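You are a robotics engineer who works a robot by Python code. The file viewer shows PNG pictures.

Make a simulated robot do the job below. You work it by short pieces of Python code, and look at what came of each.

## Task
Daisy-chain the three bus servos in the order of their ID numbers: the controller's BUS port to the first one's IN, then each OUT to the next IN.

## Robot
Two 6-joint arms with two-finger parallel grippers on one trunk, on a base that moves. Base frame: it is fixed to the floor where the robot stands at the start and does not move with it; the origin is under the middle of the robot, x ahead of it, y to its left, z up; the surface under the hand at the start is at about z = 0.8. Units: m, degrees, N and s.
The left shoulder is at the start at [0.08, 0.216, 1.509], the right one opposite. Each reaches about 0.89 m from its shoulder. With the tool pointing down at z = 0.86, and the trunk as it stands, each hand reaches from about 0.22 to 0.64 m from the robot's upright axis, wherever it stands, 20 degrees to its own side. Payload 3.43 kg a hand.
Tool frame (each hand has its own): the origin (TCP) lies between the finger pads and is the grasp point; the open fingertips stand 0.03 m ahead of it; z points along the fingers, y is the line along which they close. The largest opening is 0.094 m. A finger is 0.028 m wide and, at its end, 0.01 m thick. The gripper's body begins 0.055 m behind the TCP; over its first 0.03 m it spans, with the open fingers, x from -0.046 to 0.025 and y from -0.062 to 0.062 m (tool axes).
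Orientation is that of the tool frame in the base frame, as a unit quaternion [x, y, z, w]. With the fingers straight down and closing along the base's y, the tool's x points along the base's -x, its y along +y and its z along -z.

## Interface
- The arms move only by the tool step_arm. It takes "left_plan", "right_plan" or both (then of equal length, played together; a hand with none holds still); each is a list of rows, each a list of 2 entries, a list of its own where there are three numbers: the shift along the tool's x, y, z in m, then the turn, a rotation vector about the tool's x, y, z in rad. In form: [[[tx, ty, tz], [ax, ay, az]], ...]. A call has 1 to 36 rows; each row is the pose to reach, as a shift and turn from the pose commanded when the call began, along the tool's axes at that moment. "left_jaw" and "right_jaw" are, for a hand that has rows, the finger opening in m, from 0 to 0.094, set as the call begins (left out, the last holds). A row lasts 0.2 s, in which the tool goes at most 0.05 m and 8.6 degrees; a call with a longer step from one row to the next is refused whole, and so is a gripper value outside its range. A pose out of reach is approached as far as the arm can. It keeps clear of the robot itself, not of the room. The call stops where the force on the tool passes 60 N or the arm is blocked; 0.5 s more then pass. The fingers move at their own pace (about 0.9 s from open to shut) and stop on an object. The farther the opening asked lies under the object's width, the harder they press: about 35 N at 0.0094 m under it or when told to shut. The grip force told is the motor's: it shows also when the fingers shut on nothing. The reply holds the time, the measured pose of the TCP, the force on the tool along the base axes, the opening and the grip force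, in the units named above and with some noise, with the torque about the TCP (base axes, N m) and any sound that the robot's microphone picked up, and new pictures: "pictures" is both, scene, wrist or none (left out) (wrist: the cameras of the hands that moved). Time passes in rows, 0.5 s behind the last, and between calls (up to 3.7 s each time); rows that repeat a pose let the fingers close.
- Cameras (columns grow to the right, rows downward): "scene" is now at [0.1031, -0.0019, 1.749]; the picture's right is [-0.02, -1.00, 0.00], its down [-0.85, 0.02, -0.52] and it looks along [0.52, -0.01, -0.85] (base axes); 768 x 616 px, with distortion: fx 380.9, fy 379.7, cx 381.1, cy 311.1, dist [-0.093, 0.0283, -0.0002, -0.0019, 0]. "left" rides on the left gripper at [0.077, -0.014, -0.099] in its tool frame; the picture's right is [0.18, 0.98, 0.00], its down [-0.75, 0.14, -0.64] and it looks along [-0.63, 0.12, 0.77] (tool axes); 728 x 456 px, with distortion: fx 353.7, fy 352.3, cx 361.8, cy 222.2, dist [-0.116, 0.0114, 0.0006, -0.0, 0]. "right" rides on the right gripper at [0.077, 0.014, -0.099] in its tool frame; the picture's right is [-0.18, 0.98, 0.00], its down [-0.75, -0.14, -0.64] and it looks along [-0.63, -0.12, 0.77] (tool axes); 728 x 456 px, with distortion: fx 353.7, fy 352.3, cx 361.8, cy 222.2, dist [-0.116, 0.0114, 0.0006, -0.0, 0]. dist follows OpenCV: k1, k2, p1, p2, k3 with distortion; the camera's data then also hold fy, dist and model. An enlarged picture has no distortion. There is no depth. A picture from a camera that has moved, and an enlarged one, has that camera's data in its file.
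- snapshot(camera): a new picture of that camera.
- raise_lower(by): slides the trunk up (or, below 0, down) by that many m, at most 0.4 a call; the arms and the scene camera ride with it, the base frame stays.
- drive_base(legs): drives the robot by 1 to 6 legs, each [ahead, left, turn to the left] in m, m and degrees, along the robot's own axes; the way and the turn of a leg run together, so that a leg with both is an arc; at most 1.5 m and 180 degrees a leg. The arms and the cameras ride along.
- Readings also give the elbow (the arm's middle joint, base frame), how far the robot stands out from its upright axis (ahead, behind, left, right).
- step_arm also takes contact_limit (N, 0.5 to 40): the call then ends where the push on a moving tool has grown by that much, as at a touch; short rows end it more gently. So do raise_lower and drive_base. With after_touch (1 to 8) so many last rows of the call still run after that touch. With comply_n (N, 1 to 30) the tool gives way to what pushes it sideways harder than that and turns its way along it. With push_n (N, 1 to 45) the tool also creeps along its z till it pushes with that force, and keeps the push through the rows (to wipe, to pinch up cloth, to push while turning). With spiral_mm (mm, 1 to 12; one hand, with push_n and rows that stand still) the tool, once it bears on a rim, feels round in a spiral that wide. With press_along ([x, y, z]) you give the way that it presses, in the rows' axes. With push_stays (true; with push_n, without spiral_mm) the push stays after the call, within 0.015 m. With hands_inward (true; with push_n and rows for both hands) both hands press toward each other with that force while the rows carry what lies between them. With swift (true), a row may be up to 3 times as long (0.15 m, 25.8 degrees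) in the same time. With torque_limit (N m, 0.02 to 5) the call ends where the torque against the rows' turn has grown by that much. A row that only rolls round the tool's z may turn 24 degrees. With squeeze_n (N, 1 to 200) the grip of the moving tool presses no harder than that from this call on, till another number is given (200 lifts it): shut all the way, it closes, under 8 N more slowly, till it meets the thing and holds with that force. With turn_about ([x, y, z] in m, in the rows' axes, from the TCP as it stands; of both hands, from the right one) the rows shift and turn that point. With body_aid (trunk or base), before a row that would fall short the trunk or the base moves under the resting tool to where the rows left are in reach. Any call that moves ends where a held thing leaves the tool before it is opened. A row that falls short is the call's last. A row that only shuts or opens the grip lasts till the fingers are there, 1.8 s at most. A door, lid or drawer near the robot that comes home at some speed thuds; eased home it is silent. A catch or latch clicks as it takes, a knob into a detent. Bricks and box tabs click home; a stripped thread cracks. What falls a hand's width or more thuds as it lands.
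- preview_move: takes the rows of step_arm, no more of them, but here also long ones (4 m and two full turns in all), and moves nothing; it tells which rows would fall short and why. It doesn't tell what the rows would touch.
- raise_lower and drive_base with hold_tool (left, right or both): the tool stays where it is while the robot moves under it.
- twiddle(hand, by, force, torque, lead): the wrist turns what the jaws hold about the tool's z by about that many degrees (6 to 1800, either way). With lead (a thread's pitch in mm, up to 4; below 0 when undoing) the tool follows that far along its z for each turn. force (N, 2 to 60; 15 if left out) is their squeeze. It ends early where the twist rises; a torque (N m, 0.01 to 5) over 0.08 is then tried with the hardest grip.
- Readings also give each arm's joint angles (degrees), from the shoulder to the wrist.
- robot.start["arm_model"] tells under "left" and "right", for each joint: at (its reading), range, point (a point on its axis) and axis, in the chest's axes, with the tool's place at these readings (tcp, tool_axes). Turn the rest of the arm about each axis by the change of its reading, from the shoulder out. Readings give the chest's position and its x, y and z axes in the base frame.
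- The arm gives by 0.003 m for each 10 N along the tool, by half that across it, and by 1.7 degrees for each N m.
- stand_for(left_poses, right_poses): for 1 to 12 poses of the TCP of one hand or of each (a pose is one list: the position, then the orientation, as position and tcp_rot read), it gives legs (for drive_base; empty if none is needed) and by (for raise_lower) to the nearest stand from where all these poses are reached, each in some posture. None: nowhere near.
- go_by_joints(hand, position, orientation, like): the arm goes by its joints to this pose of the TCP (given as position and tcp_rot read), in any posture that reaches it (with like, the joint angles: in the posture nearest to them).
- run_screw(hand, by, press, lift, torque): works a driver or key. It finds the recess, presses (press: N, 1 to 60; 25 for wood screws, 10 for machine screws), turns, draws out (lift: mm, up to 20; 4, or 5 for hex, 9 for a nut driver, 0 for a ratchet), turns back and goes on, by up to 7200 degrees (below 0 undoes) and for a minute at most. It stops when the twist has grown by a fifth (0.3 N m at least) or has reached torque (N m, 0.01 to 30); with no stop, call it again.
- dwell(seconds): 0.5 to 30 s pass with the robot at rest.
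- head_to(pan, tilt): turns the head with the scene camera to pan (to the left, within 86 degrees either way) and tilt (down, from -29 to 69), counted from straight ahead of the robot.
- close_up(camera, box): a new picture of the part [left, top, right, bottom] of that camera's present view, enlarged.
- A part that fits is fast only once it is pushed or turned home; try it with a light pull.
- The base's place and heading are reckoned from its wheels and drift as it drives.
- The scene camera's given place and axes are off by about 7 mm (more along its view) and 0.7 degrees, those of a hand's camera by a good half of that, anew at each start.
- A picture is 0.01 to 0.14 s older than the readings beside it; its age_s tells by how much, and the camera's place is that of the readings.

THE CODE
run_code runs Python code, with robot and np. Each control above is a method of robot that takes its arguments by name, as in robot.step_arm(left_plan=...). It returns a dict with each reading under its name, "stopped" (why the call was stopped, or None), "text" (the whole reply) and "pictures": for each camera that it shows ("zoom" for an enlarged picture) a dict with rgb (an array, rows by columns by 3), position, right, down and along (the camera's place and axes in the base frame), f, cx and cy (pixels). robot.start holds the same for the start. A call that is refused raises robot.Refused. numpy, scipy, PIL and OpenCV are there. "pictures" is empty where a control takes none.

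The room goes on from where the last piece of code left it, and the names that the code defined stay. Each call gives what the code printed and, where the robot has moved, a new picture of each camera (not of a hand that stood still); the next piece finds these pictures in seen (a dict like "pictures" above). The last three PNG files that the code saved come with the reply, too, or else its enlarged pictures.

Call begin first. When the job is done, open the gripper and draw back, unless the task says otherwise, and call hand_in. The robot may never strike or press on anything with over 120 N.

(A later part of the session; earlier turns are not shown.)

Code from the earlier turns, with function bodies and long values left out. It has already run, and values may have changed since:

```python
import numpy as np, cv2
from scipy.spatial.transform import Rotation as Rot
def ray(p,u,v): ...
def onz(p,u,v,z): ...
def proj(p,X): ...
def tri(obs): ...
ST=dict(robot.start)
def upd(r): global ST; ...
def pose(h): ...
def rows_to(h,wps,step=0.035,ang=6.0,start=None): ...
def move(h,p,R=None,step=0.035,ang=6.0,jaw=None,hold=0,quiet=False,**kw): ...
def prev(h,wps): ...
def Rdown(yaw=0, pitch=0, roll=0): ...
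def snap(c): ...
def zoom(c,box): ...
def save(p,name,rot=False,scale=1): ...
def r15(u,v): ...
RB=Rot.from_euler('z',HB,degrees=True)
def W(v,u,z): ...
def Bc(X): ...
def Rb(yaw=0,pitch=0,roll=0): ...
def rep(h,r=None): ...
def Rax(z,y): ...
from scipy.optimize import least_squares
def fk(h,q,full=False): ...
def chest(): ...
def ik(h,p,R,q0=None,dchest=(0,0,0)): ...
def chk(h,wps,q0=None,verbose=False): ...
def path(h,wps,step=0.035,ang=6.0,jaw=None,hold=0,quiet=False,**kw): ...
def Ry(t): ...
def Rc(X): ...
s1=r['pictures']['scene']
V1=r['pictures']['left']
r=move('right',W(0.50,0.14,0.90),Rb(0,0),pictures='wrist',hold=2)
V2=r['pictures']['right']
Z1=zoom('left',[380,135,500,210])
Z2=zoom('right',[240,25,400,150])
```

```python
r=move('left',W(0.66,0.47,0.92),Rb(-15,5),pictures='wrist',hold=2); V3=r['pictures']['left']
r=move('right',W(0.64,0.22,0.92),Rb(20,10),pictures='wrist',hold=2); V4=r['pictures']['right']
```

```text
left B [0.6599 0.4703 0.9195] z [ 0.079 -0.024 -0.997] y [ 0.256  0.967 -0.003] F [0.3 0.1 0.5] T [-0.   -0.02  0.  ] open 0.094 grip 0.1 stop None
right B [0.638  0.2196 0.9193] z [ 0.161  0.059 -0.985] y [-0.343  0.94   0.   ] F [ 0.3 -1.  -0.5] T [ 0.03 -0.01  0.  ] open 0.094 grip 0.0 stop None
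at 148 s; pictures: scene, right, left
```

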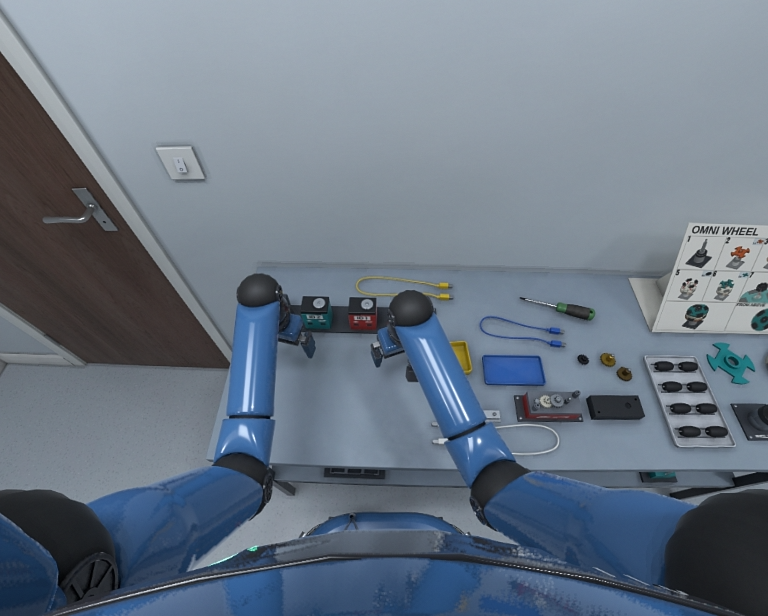

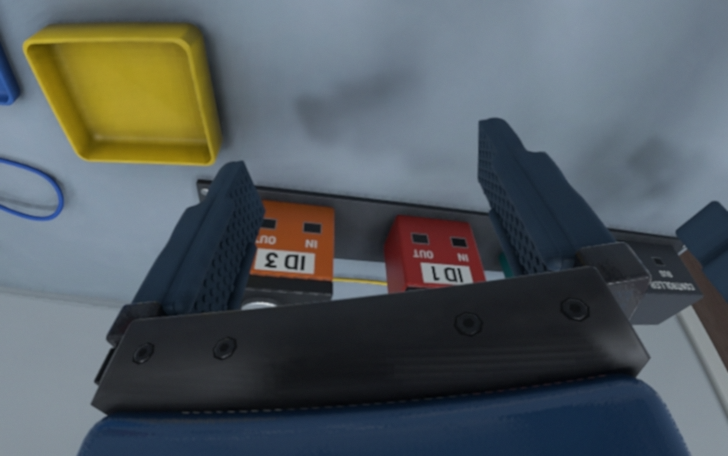

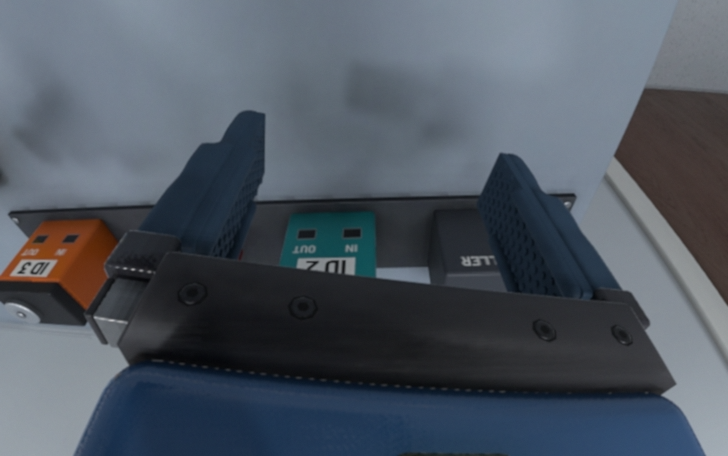

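```python
ob={'BUS':[(V1,601,210),(V4,659,261)],'2IN':[(V1,463,182.5),(V3,352,233)],'2OUT':[(V1,411.5,173),(V3,307,234)],
'1IN':[(V1,274,148.5),(V4,459.5,242)],'1OUT':[(V1,213,138),(V4,420,239)],'3IN':[(V1,75.5,118.5),(V3,71,238.5),(V4,312,228)],'3OUT':[(V1,27,112),(V3,40,239),(V4,268,224)]}
PORT={}
for k,o in ob.items():
    X,e=tri(o);PORT[k]=Bc(X);print(k,PORT[k],e)
def rectify(p,O,ex,ey,w,h,res=0.00005):
    # O centre (bench coords), ex right, ey up; returns image with res m/px
    nx,ny=int(w/res),int(h/res)
    xs=(np.arange(nx)-(nx-1)/2)*res; ys=-(np.arange(ny)-(ny-1)/2)*res
    X=np.array(O)[None,None]+xs[None,:,None]*np.array(ex)[None,None]+ys[:,None,None]*np.array(ey)[None,None]
    Xw=RB.apply(X.reshape(-1,3))
    if p.get('dist') is None:
        d=Xw-np.array(p['position']); zc=d@np.array(p['along'])
        uv=np.stack([d@np.array(p['right'])/zc*p['f']+p['cx'],d@np.array(p['down'])/zc*p['f']+p['cy']],1)
    else: uv=proj(p,Xw)
    uv=uv.reshape(ny,nx,2).astype(np.float32)
    return cv2.remap(np.asarray(p['rgb']).astype(np.uint8),uv[...,0],uv[...,1],cv2.INTER_LINEAR)
im=rectify(Z1,(PORT['2IN']+PORT['2OUT'])/2,[0,-1,0],[0,0,1],0.05,0.02)
save(im,'z1.png')
```

```text
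BUS [0.7771 0.5754 0.8197] [0.0039, 0.0039]
2IN [0.7632 0.4535 0.8277] [0.0014, 0.0014]
2OUT [0.7642 0.4187 0.8259] [0.0014, 0.0014]
1IN [0.7662 0.3293 0.8235] [0.0027, 0.0027]
1OUT [0.7625 0.2921 0.8262] [0.0029, 0.0029]
3IN [0.7629 0.2027 0.824 ] [0.0024, 0.0009, 0.0022]
3OUT [0.761  0.1685 0.825 ] [0.0024, 0.0007, 0.0023]
at 148 s; pictures: z1.png
```

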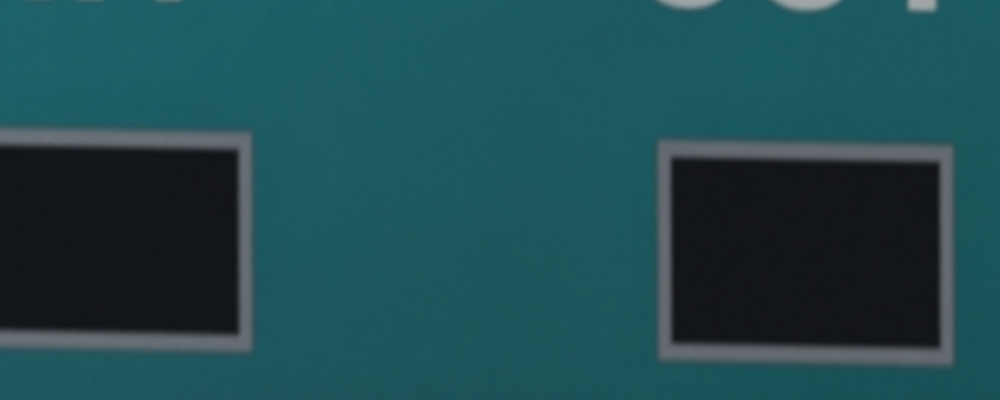

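```python
import time
PORT['BUS']=np.array([0.766,0.571,0.826])
for k in PORT: PORT[k][2]=0.826
def zbox(pic,X,w=120):
    u,v=proj(pic,X)[0]; h=w*456/728
    if not(15<u<713 and 12<v<444): return None
    l=np.clip(u-w/2,0,728-w);t=np.clip(v-h/2,0,456-h)
    return [l,t,l+w,t+h]
def find_port(z,P,res=0.0001):
    im=rectify(z,P,[0,-1,0],[0,0,1],0.036,0.03,res)
    g=im.astype(np.float32).min(2) if False else cv2.cvtColor(im,cv2.COLOR_RGB2GRAY).astype(np.float32)
    best=None
    for s in (0.96,1.0,1.04):
        W_,H_=int(round(0.0146*s/res)),int(round(0.0106*s/res)); b=7
        T=np.ones((H_,W_),np.float32);T[b:-b,b:-b]=0
        T=cv2.GaussianBlur(T,(0,0),1.5)
        m=cv2.matchTemplate(g,T,cv2.TM_CCOEFF_NORMED)
        _,mx,_,loc=cv2.minMaxLoc(m)
        if best is None or mx>best[0]: best=(mx,loc[0]+(W_-1)/2,loc[1]+(H_-1)/2,s)
    mx,x,y,s=best
    Q=np.array(P)+np.array([0,-1,0])*(x-(g.shape[1]-1)/2)*res+np.array([0,0,-1])*(y-(g.shape[0]-1)/2)*res
    return Q,mx,s,im
OBS=[]
def look_ports(h,names=None,show=False):
    pic=snap(h);out={};ims=[]
    for k in (names or PORT):
        bx=zbox(pic,W(*PORT[k]))
        if bx is None or np.linalg.norm(W(*PORT[k])-pic['position'])>0.36: continue
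        u,v=proj(pic,W(*PORT[k]))[0]
        if v>275: continue
        z=zoom(h,bx);Q,mx,s,im=find_port(z,PORT[k]);ims.append(im)
        if mx>0.8:
            A=np.stack([z['right'],z['down'],z['along']],1);d=A.T@(W(*Q)-z['position'])
            OBS.append(dict(h=h,k=k,pos=np.array(z['position']),A=A,xy=d[:2]/d[2],view=len(VIEWS)))
            out[k]=Q
        print(h,k,Q,round(mx,2),s)
    VIEWS.append(h)
    if show and ims: save(np.hstack(ims),h+'_ports.png')
    return out
VIEWS=[]
t0=time.time()
look_ports('left',show=True);look_ports('right',show=True);print(time.time()-t0)
```

```text
left BUS [0.766  0.5611 0.83  ] 0.34 0.96
left 2IN [0.7632 0.4536 0.8289] 0.98 1.0
left 2OUT [0.7642 0.4185 0.827 ] 0.98 1.0
left 1IN [0.7662 0.3384 0.8325] 0.43 0.96
left 1OUT [0.7625 0.2838 0.8264] 0.31 0.96
right 2OUT [0.7642 0.4088 0.8345] 0.43 0.96
right 1IN [0.7662 0.3273 0.8273] 0.98 1.0
right 1OUT [0.7625 0.291  0.8294] 0.98 1.0
right 3IN [0.7629 0.2029 0.8268] 0.97 1.0
right 3OUT [0.761  0.1677 0.8275] 0.81 1.0
11.337122440338135
at 148 s; pictures: left_ports.png, right_ports.png
```

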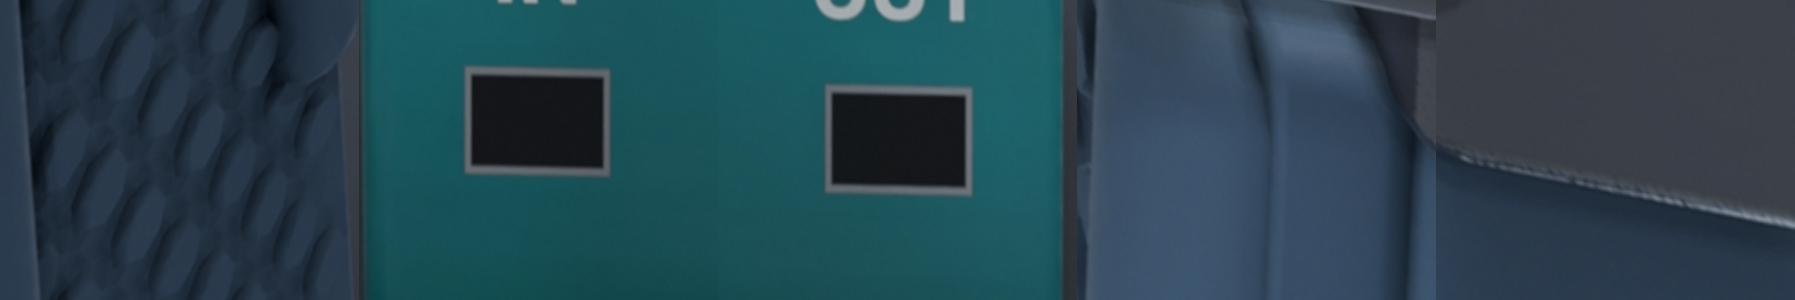

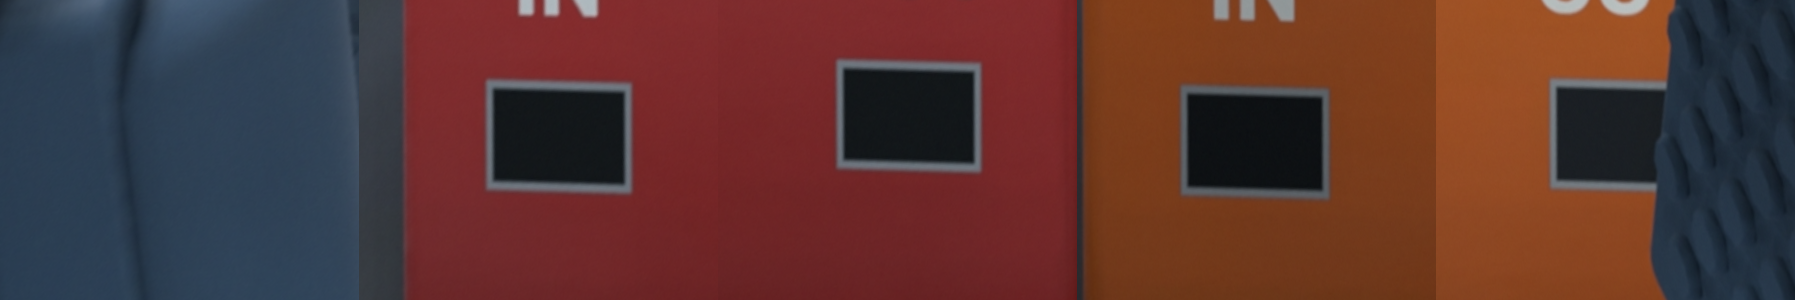

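```python
OBS[:]=[o for o in OBS if not(o['k']=='3OUT')]
def look_ports(h,names=None,show=False,thr=0.9):
    pic=snap(h);out={};ims=[];txt=''
    for k in (names or PORT):
        bx=zbox(pic,W(*PORT[k]))
        if bx is None or np.linalg.norm(W(*PORT[k])-pic['position'])>0.36: continue
        u,v=proj(pic,W(*PORT[k]))[0]
        if v>275: continue
        z=zoom(h,bx);Q,mx,s,im=find_port(z,PORT[k]);ims.append(im)
        if mx>thr:
            A=np.stack([z['right'],z['down'],z['along']],1);d=A.T@(W(*Q)-z['position'])
            OBS.append(dict(h=h,k=k,pos=np.array(z['position']),A=A,xy=d[:2]/d[2],view=len(VIEWS)))
            out[k]=Q
        txt+=f' {k}:{mx:.2f}'
    print(h,txt)
    VIEWS.append(h)
    if show and ims: save(np.hstack(ims),h+'_ports.png')
    return out
move('right',W(0.55,0.0,1.0),Rb(0,10))
LP=[((0.70,0.57,0.88),(0,5,0)),((0.70,0.56,0.88),(0,35,0)),((0.72,0.55,0.92),(-40,10,0)),((0.70,0.47,0.89),(40,15,0)),((0.70,0.43,0.88),(0,20,20)),((0.70,0.40,0.88),(-10,20,-20)),((0.71,0.33,0.87),(-30,25,0)),((0.70,0.31,0.88),(0,0,0)),((0.72,0.40,0.99),(0,10,0))]
for P_,o in LP:
    q,e=ik('left',W(*P_),Rb(*o))
    if e>0.001: print('skip',P_,q,e);continue
    r=move('left',W(*P_),Rb(*o),hold=3,quiet=True)
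    if r['stopped']:break
    look_ports('left')
rep('left')
save(snap('left'),'a.png');save(snap('scene'),'b.png');save(snap('right'),'c.png')
```

```text
right B [0.5487 0.0014 1.0034] z [ 0.175  0.004 -0.985] y [0.003 1.    0.005] F [0.4 0.1 0.2] T [-0.02  0.02  0.01] open 0.094 grip 0.1 stop None
left  BUS:0.96 2IN:0.97 2OUT:0.97
left  BUS:0.92 2IN:0.98 2OUT:0.98
left  BUS:0.97 2IN:0.96 2OUT:0.29 1IN:0.36
left  BUS:0.94 2IN:0.32 2OUT:0.98
left  BUS:0.36 2IN:0.99 2OUT:0.98 1IN:0.81 1OUT:0.96
left  2IN:0.81 2OUT:0.97 1IN:0.98 1OUT:0.37 3IN:0.97 3OUT:0.97
left  2IN:0.97 2OUT:0.99 1IN:0.97 1OUT:0.98 3IN:0.20 3OUT:0.31
left  2IN:0.28 2OUT:0.23 1IN:0.96 1OUT:0.98 3IN:0.44 3OUT:0.94
left  BUS:0.95 2IN:0.95 2OUT:0.93 1IN:0.52 1OUT:0.94 3IN:0.46 3OUT:0.55
left B [0.7213 0.4004 0.9912] z [ 0.168 -0.004 -0.986] y [-0.005  1.    -0.005] F [0.1 0.3 0.8] T [0.01 0.   0.01] open 0.094 grip 0.1 stop None
at 169 s; pictures: scene, right, left, a.png, b.png, c.png
```

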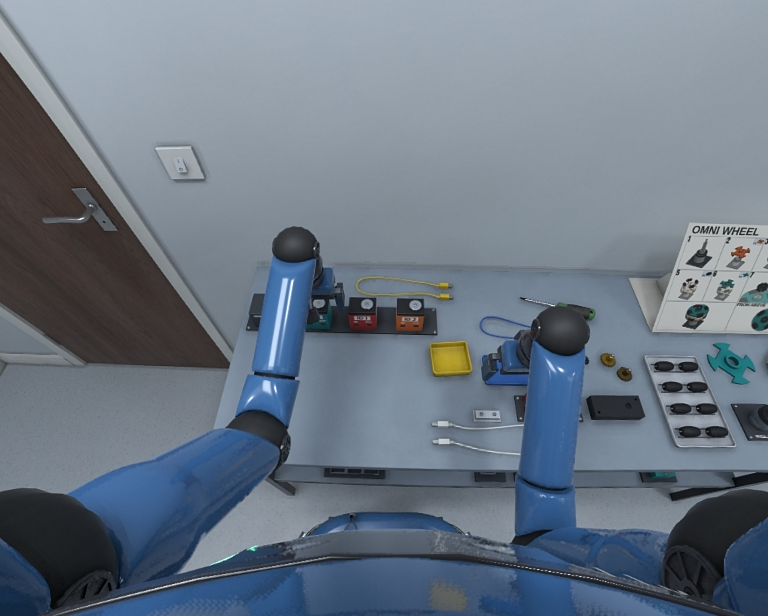

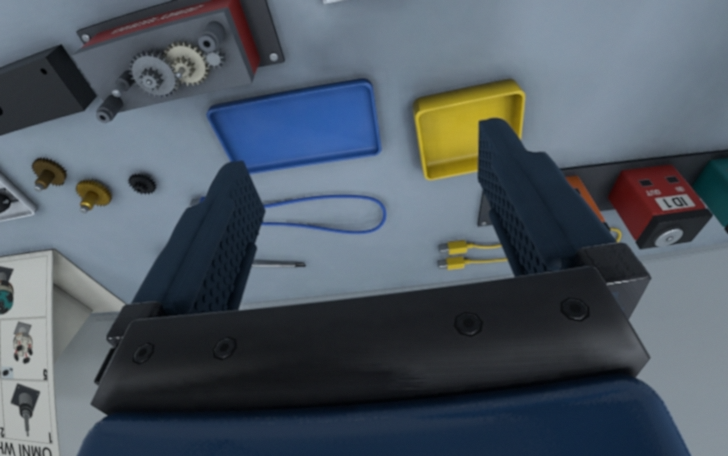

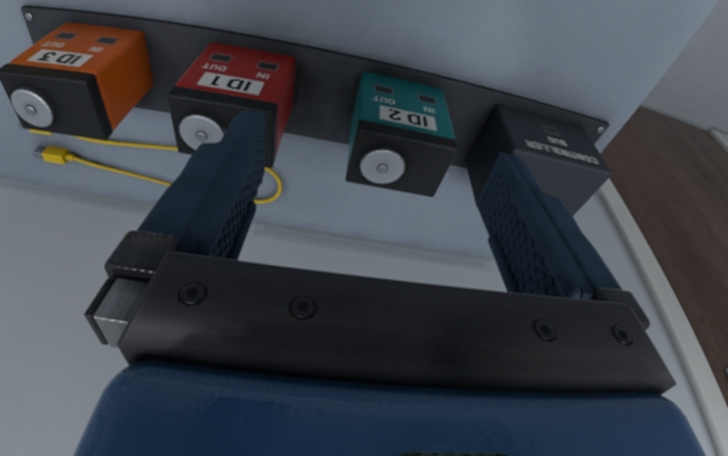

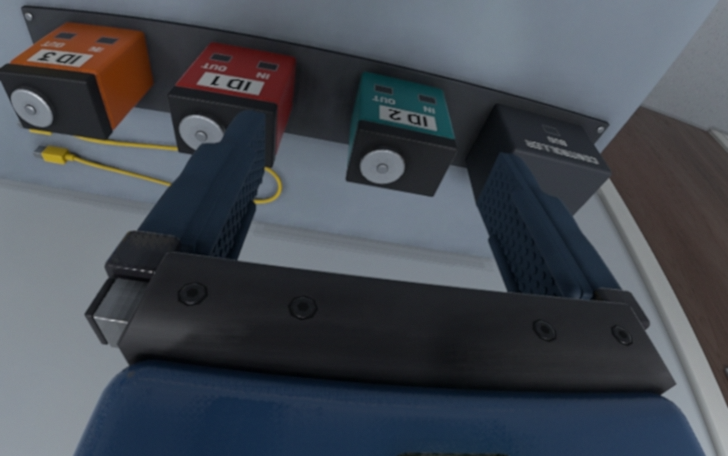

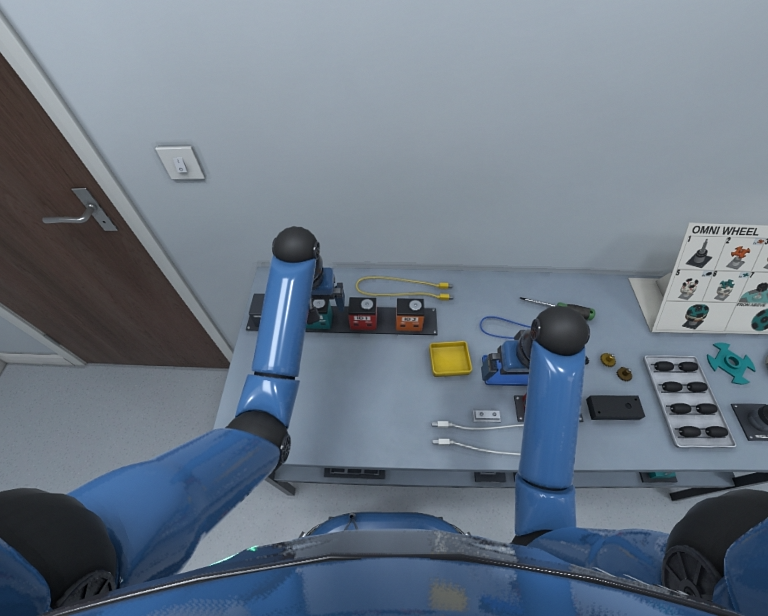

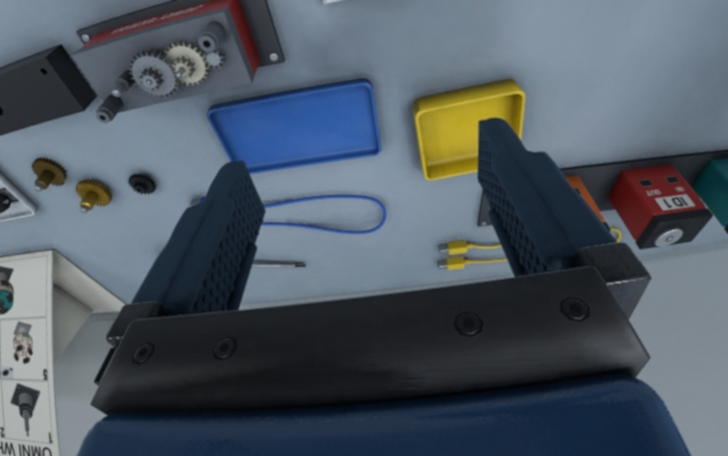

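```python
move('left',W(0.60,0.70,1.0),Rb(0,10))
RP=[((0.70,0.25,0.89),(0,5,0)),((0.70,0.30,0.88),(0,35,0)),((0.72,0.25,0.92),(45,10,0)),((0.70,0.30,0.89),(-35,15,0)),((0.70,0.33,0.88),(0,20,20)),((0.70,0.33,0.88),(10,20,-20)),((0.71,0.42,0.87),(30,25,0)),((0.70,0.44,0.88),(0,0,0)),((0.69,0.50,0.88),(15,20,0)),((0.70,0.33,0.96),(0,10,0))]
for P_,o in RP:
    q,e=ik('right',W(*P_),Rb(*o))
    if e>0.001: print('skip',P_,q,e);continue
    r=move('right',W(*P_),Rb(*o),hold=3,quiet=True)
    if r['stopped']:break
    look_ports('right')
rep('right')
def bundle(obs,fix=None):
    names=list(PORT);n=len(names)
    def res(x):
        out=[]
        for o in obs:
            c=x[3*n+(0 if o['h']=='left' else 6):][:6]
            A=o['A']@Rot.from_rotvec(c[3:]).as_matrix();pos=o['pos']+o['A']@c[:3]
            d=A.T@(W(*x[3*names.index(o['k']):][:3])-pos)
            out+=list((d[:2]-o['xy']*d[2])/0.0005)
        c=x[3*n:]
        return np.r_[out,c[:3]/0.004,c[3:6]/0.008,c[6:9]/0.004,c[9:]/0.008]
    x0=np.r_[np.concatenate([PORT[k] for k in names]),np.zeros(12)]
    s=least_squares(res,x0,x_scale=0.001,loss='soft_l1',f_scale=2)
    cov=np.linalg.inv(s.jac.T@s.jac);sd=np.sqrt(np.diag(cov))
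    r_=res(s.x)[:2*len(obs)]*0.5
    print('rms mm',r_.std(),'max',abs(r_).max(),len(obs))
    for i,k in enumerate(names):print(k,s.x[3*i:3*i+3],sd[3*i:3*i+3]*1000)
    print('left',s.x[3*n:3*n+6],sd[3*n:3*n+6]);print('right',s.x[3*n+6:],sd[3*n+6:])
    return {k:s.x[3*i:3*i+3] for i,k in enumerate(names)},{'left':s.x[3*n:3*n+6],'right':s.x[3*n+6:]},r_
PB,CAL,r_=bundle(OBS)
```

```text
left B [0.6007 0.7006 0.9982] z [ 0.167  0.001 -0.986] y [0.005 1.    0.002] F [-0.5  1.   0. ] T [-0.01  0.03  0.02] open 0.094 grip 0.2 stop None
right  2IN:0.96 2OUT:0.95 1IN:0.36 1OUT:0.96 3IN:0.95 3OUT:0.43
right  2IN:0.97 2OUT:0.98 1IN:0.97 1OUT:0.96 3IN:0.76 3OUT:0.96
right  2IN:0.55 2OUT:0.95 1IN:0.93 1OUT:0.95 3IN:0.95 3OUT:0.94
right  1IN:0.95 1OUT:0.96 3IN:0.88 3OUT:0.82
right  BUS:0.42 2IN:0.90 2OUT:0.77 1IN:0.97 1OUT:0.95
right  2IN:0.26 2OUT:0.14 1IN:0.98 1OUT:0.97 3IN:0.95 3OUT:0.94
right  BUS:0.35 2IN:0.97 2OUT:0.98 1IN:0.98 1OUT:0.98
skip (0.7, 0.44, 0.88) [-40.  55.   0.  12.   0. -63.  40.] 0.129
skip (0.69, 0.5, 0.88) [-48.  54.   0.  12. -14. -48.  40.] 0.067
right  BUS:0.42 2IN:0.96 2OUT:0.58 1IN:0.95 1OUT:0.93 3IN:0.92 3OUT:0.91
right B [0.6979 0.3268 0.9608] z [ 0.168 -0.004 -0.986] y [-0.005  1.    -0.005] F [-0.3 -0.6 -0.2] T [ 0.05 -0.03  0.01] open 0.0938 grip 0.0 stop None
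rms mm 0.4956155154757381 max 1.6918523526857754 65
BUS [0.7678 0.5522 0.8318] [0.5231 0.4195 0.6667]
2IN [0.7633 0.4442 0.8321] [0.3469 0.3336 0.4389]
2OUT [0.7622 0.4102 0.832 ] [0.3624 0.3186 0.4456]
1IN [0.7593 0.324  0.8321] [0.4333 0.3209 0.4867]
1OUT [0.7583 0.29   0.8318] [0.3781 0.3214 0.5243]
3IN [0.755  0.2039 0.8322] [0.4634 0.4038 0.5935]
3OUT [0.7538 0.1701 0.8324] [0.4807 0.4857 0.6059]
left [-0.0069  0.0032  0.0018  0.0033 -0.0109  0.0109] [0.0006 0.0007 0.0003 0.0025 0.0024 0.0014]
right [-0.001  -0.0007  0.0026 -0.0013  0.0057  0.001 ] [0.0005 0.0006 0.0003 0.0023 0.002  0.0013]
at 190 s; pictures: scene, right, left, 250_zoom.png, 251_zoom.png, 252_zoom.png
```

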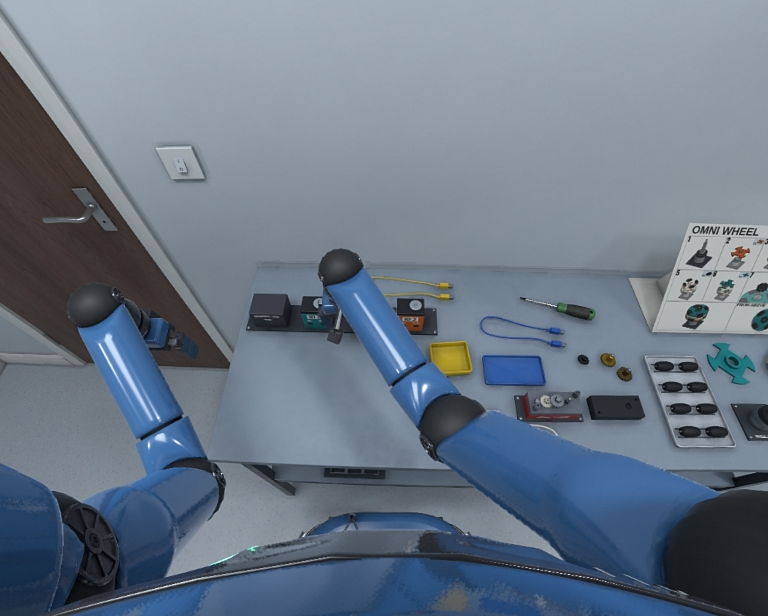

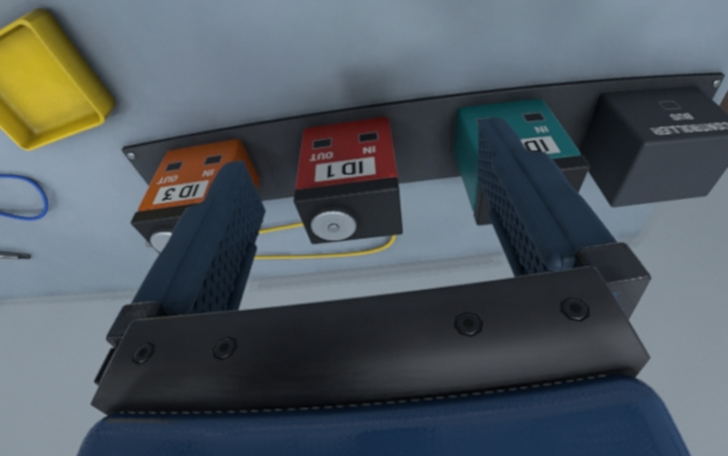

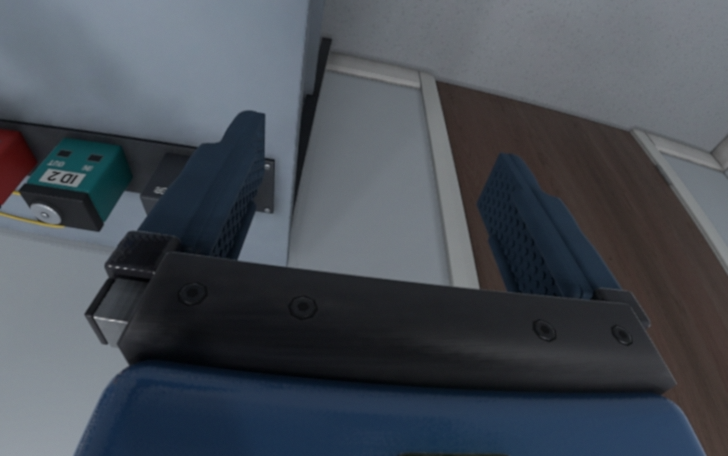

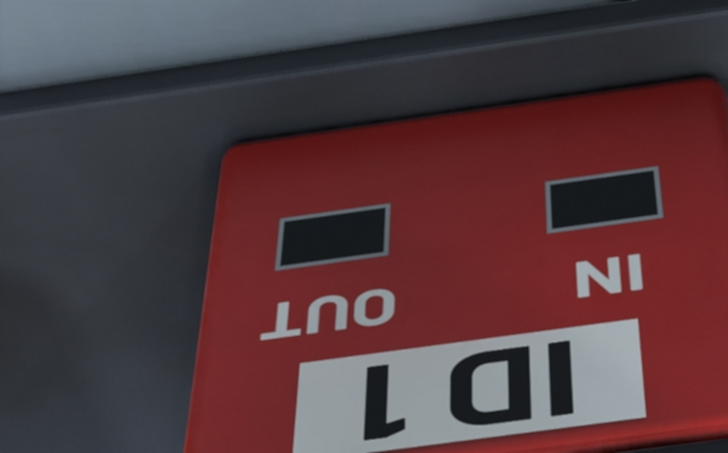

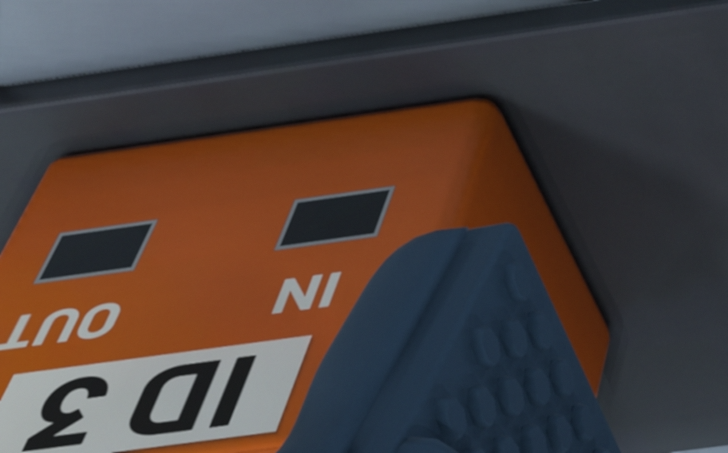

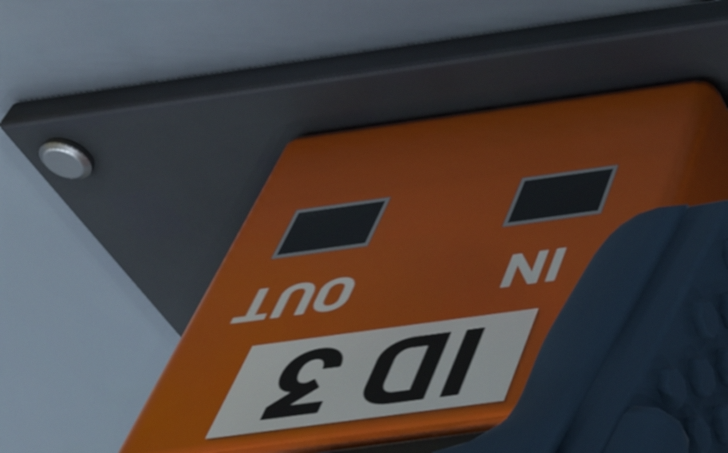

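```python
Pw={k:W(*v) for k,v in PB.items()}
a=np.array([Pw[k] for k in Pw if k!='BUS']);d=np.linalg.svd(a-a.mean(0))[2][0];d*=np.sign(d[1])
HB=float(np.degrees(np.arctan2(d[1],d[0]))-90);print(HB)
RB=Rot.from_euler('z',HB,degrees=True)
PORT={k:Bc(v) for k,v in Pw.items()};print(PORT)
def cal(p,h):
    q=dict(p);A=np.stack([p['right'],p['down'],p['along']],1);c=CAL[h]
    q['position']=np.array(p['position'])+A@c[:3];A=A@Rot.from_rotvec(c[3:]).as_matrix()
    q['right'],q['down'],q['along']=A.T;return q
def cz(h,X,w=120):
    pic=cal(snap(h),h);bx=zbox(pic,W(*X),w);return cal(zoom(h,bx),h)
def grid(im,O,ex,ey,res,stepm=0.005):
    im=im.copy();ny,nx=im.shape[:2];ex=np.array(ex,float);ey=np.array(ey,float);O=np.array(O)
    ox,oy=O@ex,O@ey
    for a in np.arange(np.ceil((ox-nx*res/2)/stepm)*stepm,ox+nx*res/2,stepm):
        x=int(round((a-ox)/res+(nx-1)/2));cv2.line(im,(x,0),(x,8),(255,255,0),1)
        for b in np.arange(np.ceil((oy-ny*res/2)/stepm)*stepm,oy+ny*res/2,stepm):
            cv2.circle(im,(x,int(round(-(b-oy)/res+(ny-1)/2))),1,(255,0,0),-1)
        if round(a/stepm)%2==0:cv2.putText(im,f'{a*ex.sum()*1000:.0f}',(x-14,20),0,0.4,(255,255,0),1)
    for b in np.arange(np.ceil((oy-ny*res/2)/stepm)*stepm,oy+ny*res/2,stepm):
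        y=int(round(-(b-oy)/res+(ny-1)/2))
        if round(b/stepm)%2==0:cv2.putText(im,f'{b*ey.sum()*1000:.0f}',(2,y+4),0,0.4,(255,255,0),1)
    return im
def top(p,O,w=0.09,h=0.08,res=0.00015):
    return grid(rectify(p,O,[0,-1,0],[1,0,0],w,h,res),O,[0,-1,0],[1,0,0],res)
v2=cal(V2,'right');WP=[Bc(onz(v2,311,52,0.812)),Bc(onz(v2,328,122,0.812))];print(WP)
M=(WP[0]+WP[1])/2
move('right',W(0.55,0.22,0.95),Rb(0,0),quiet=True)
r=move('right',W(M[0]+0.02,M[1],0.89),Rb(0,-10),hold=3); Za=cz('right',M,240)
r=move('right',W(M[0],M[1]+0.015,0.89),Rb(90,5),hold=3); Zb=cz('right',M,240)
save(np.hstack([top(Za,M),top(Zb,M)]),'a.png')
```

```text
-19.488613140119
{'BUS': array([0.7482, 0.5785, 0.8318]), '2IN': array([0.7474, 0.4705, 0.8321]), '2OUT': array([0.7475, 0.4364, 0.832 ]), '1IN': array([0.7476, 0.3501, 0.8321]), '1OUT': array([0.7478, 0.3162, 0.8318]), '3IN': array([0.7475, 0.23  , 0.8322]), '3OUT': array([0.7474, 0.1961, 0.8324])}
[array([0.4593, 0.1365, 0.812 ]), array([0.4974, 0.1373, 0.812 ])]
right B [0.4979 0.1375 0.89  ] z [-0.18   0.001 -0.984] y [-0.001  1.     0.002] F [ 0.7 -0.5 -0.2] T [ 0.02 -0.    0.02] open 0.0938 grip 0.1 stop None
right B [0.4777 0.1516 0.8898] z [ 0.003  0.084 -0.996] y [-1.     0.004 -0.003] F [ 0.1  0.  -0.4] T [-0.02  0.02  0.02] open 0.0938 grip 0.0 stop None
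at 198 s; pictures: scene, right, a.png
```

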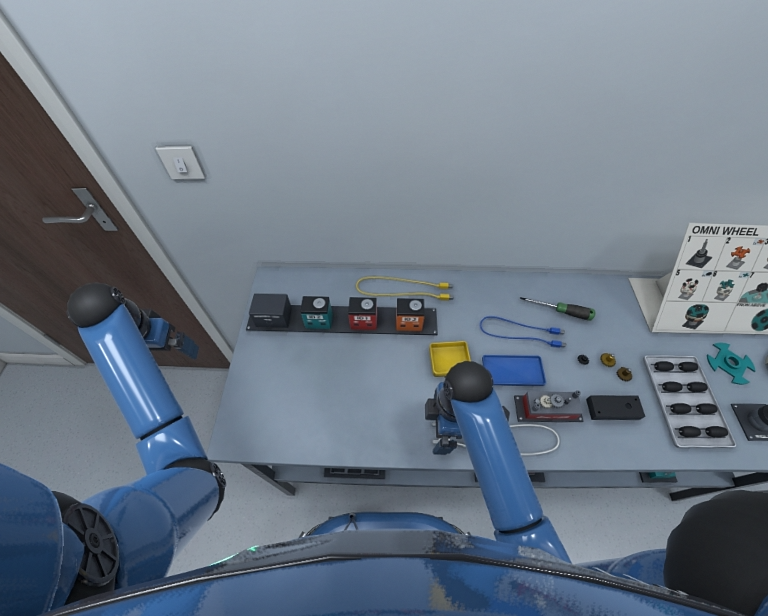

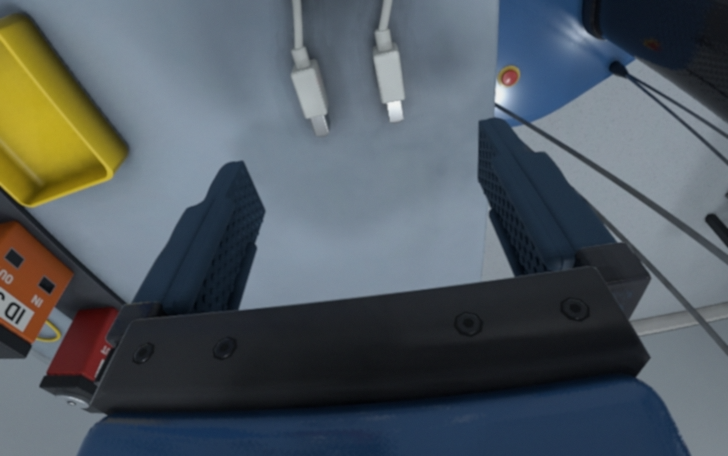

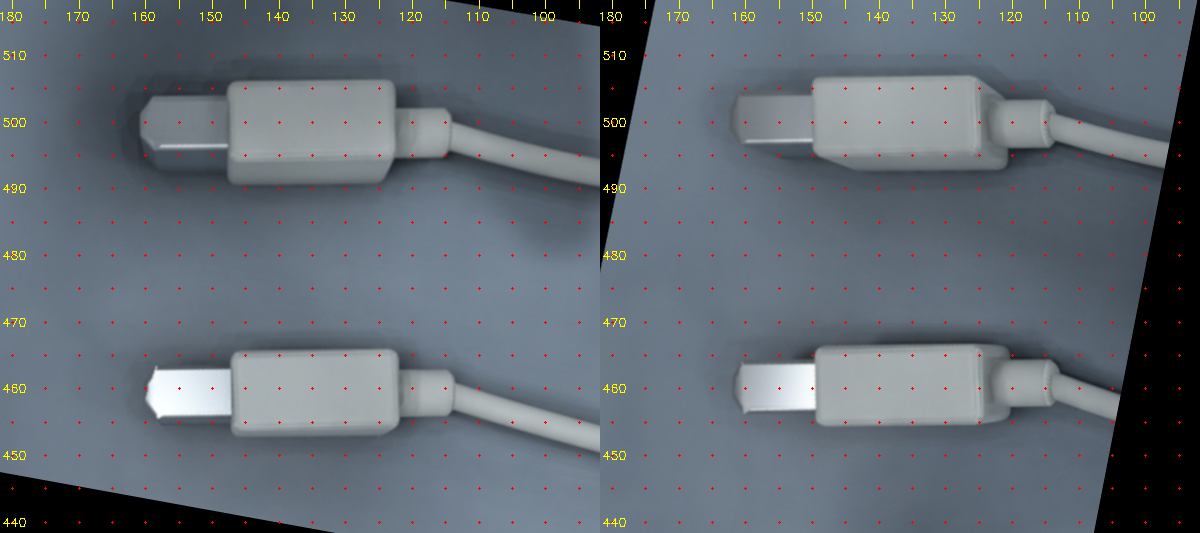

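```python
WP=[np.array([0.460,0.135,0.808]),np.array([0.5005,0.135,0.808])]
move('right',W(0.50,0.0,1.0),Rb(0,10),quiet=True)
Rv=Rb(-90,40);Pv=np.array([0.48,0.23,0.90])
print(ik('left',W(*Pv),Rv),ik('left',W(*Pv),Rb(-70,30)))
path('left',[(W(0.55,0.45,0.98),Rb(-40,20)),(W(*Pv),Rb(-80,30))],hold=3)
Zc=cz('left',[0.48,0.15,0.808],130);save(Zc,'z1.png',rot=True,scale=1.5)
```

```text
(array([-23.,  -8.,   0., 105.,  37., -81., -69.]), 0.0) (array([-32., -11.,   0., 111.,  19., -77., -40.]), 0.0)
left B [0.4791 0.2321 0.9001] z [ 0.081 -0.494 -0.865] y [ 0.985  0.175 -0.007] F [ 0.5 -0.2 -0.3] T [-0.03  0.02  0.06] open 0.094 grip 0.1 stop None
at 205 s; pictures: scene, right, left, z1.png
```

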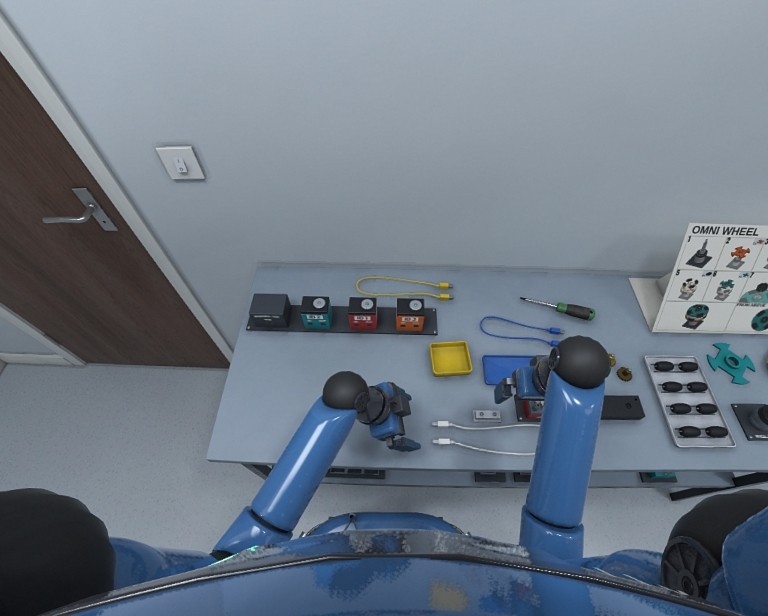

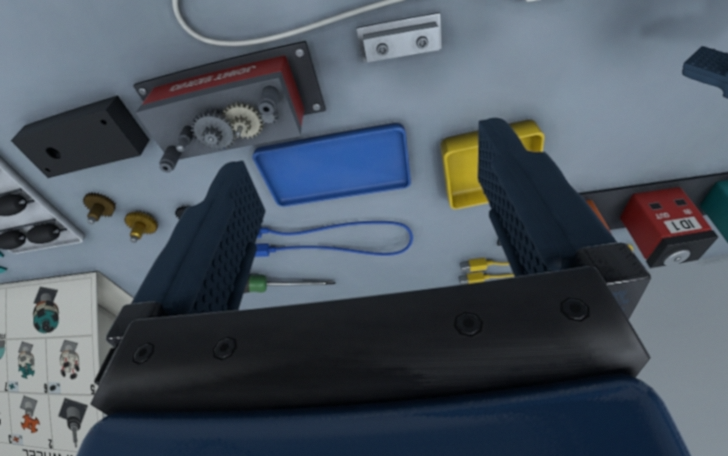

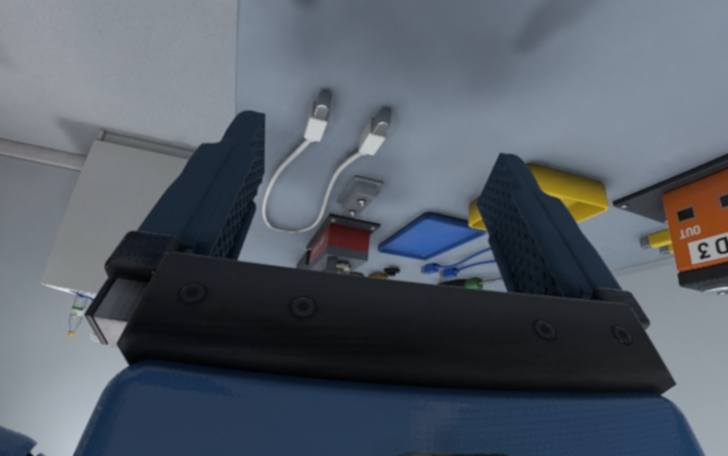

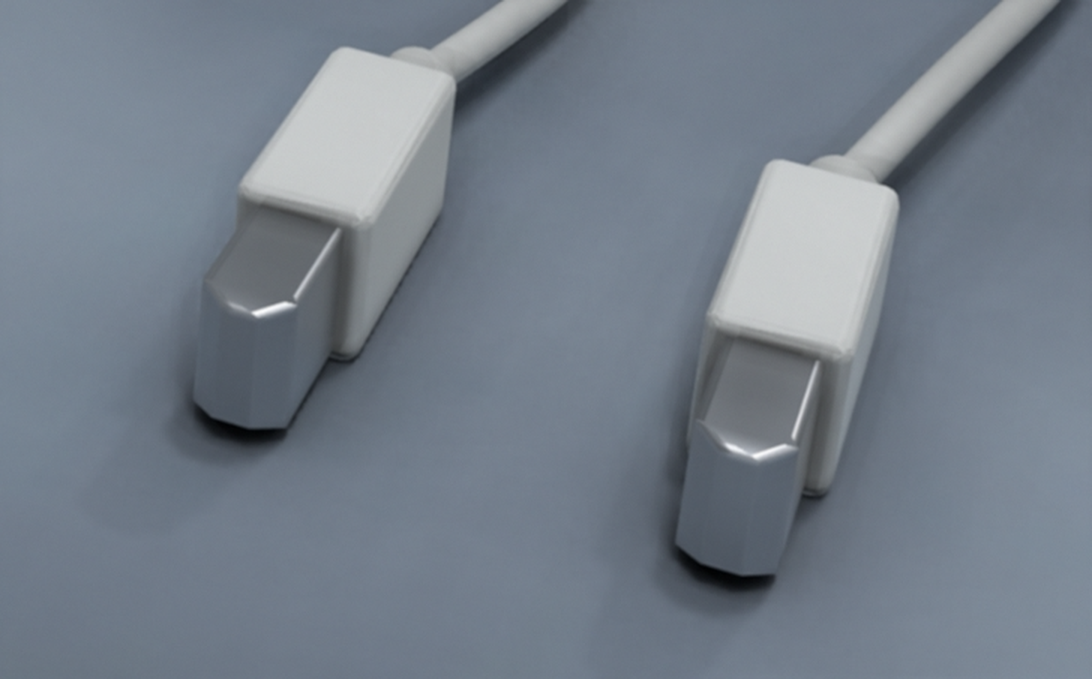

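```python
def front(p,O,ex,w=0.07,h=0.035,res=0.0001):
    return grid(rectify(p,O,ex,[0,0,1],w,h,res),O,ex,[0,0,1],res)
a=front(Zc,[0.48,0.1595,0.808],[-1,0,0]);b=front(Zc,[0.48,0.1475,0.808],[-1,0,0])
save(np.vstack([a,b]),'a.png',scale=1.5)
move('left',W(0.55,0.50,0.98),Rb(-20,10),quiet=True)
s=snap('scene')
BP=[Bc(onz(s,554,331,0.81)),Bc(onz(s,556,344,0.81))];YP=[Bc(onz(s,444,285,0.81)),Bc(onz(s,444,297,0.81))];print(BP,YP)
print(ik('right',W(0.72,-0.15,0.90),Rb(0,10)),ik('right',W(0.83,0.10,0.92),Rb(0,25)))
move('right',W(0.72,-0.15,0.90),Rb(0,10),hold=3)
Zd=cz('right',(BP[0]+BP[1])/2,200);save(Zd,'z1.png',rot=True,scale=1.3)
move('right',W(0.72,0.0,0.97),Rb(0,20),quiet=True)
move('right',W(0.83,0.09,0.92),Rb(0,25),hold=3)
Ze=cz('right',(YP[0]+YP[1])/2,200);save(Ze,'z2.png',rot=True,scale=1.3)
```

```text
[array([ 0.7584, -0.1879,  0.81  ]), array([ 0.7185, -0.1845,  0.81  ])] [array([0.9041, 0.0998, 0.81  ]), array([0.8614, 0.1025, 0.81  ])]
(array([ 24.,  26.,   0.,  69.,   4., -85., -22.]), 0.0) (array([ -4.,  31.,   0.,  61.,  -3., -67.,   7.]), 0.0)
right B [ 0.7184 -0.1532  0.8993] z [ 0.177  0.002 -0.984] y [0.001 1.    0.002] F [0.2 0.1 0. ] T [ 0.02 -0.02 -0.03] open 0.0938 grip 0.1 stop None
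right B [0.8271 0.0898 0.9182] z [ 0.423  0.003 -0.906] y [0.001 1.    0.004] F [0.7 0.2 0.1] T [0.01 0.01 0.01] open 0.0938 grip 0.2 stop None
at 213 s; pictures: scene, right, left, a.png, z1.png, z2.png
```

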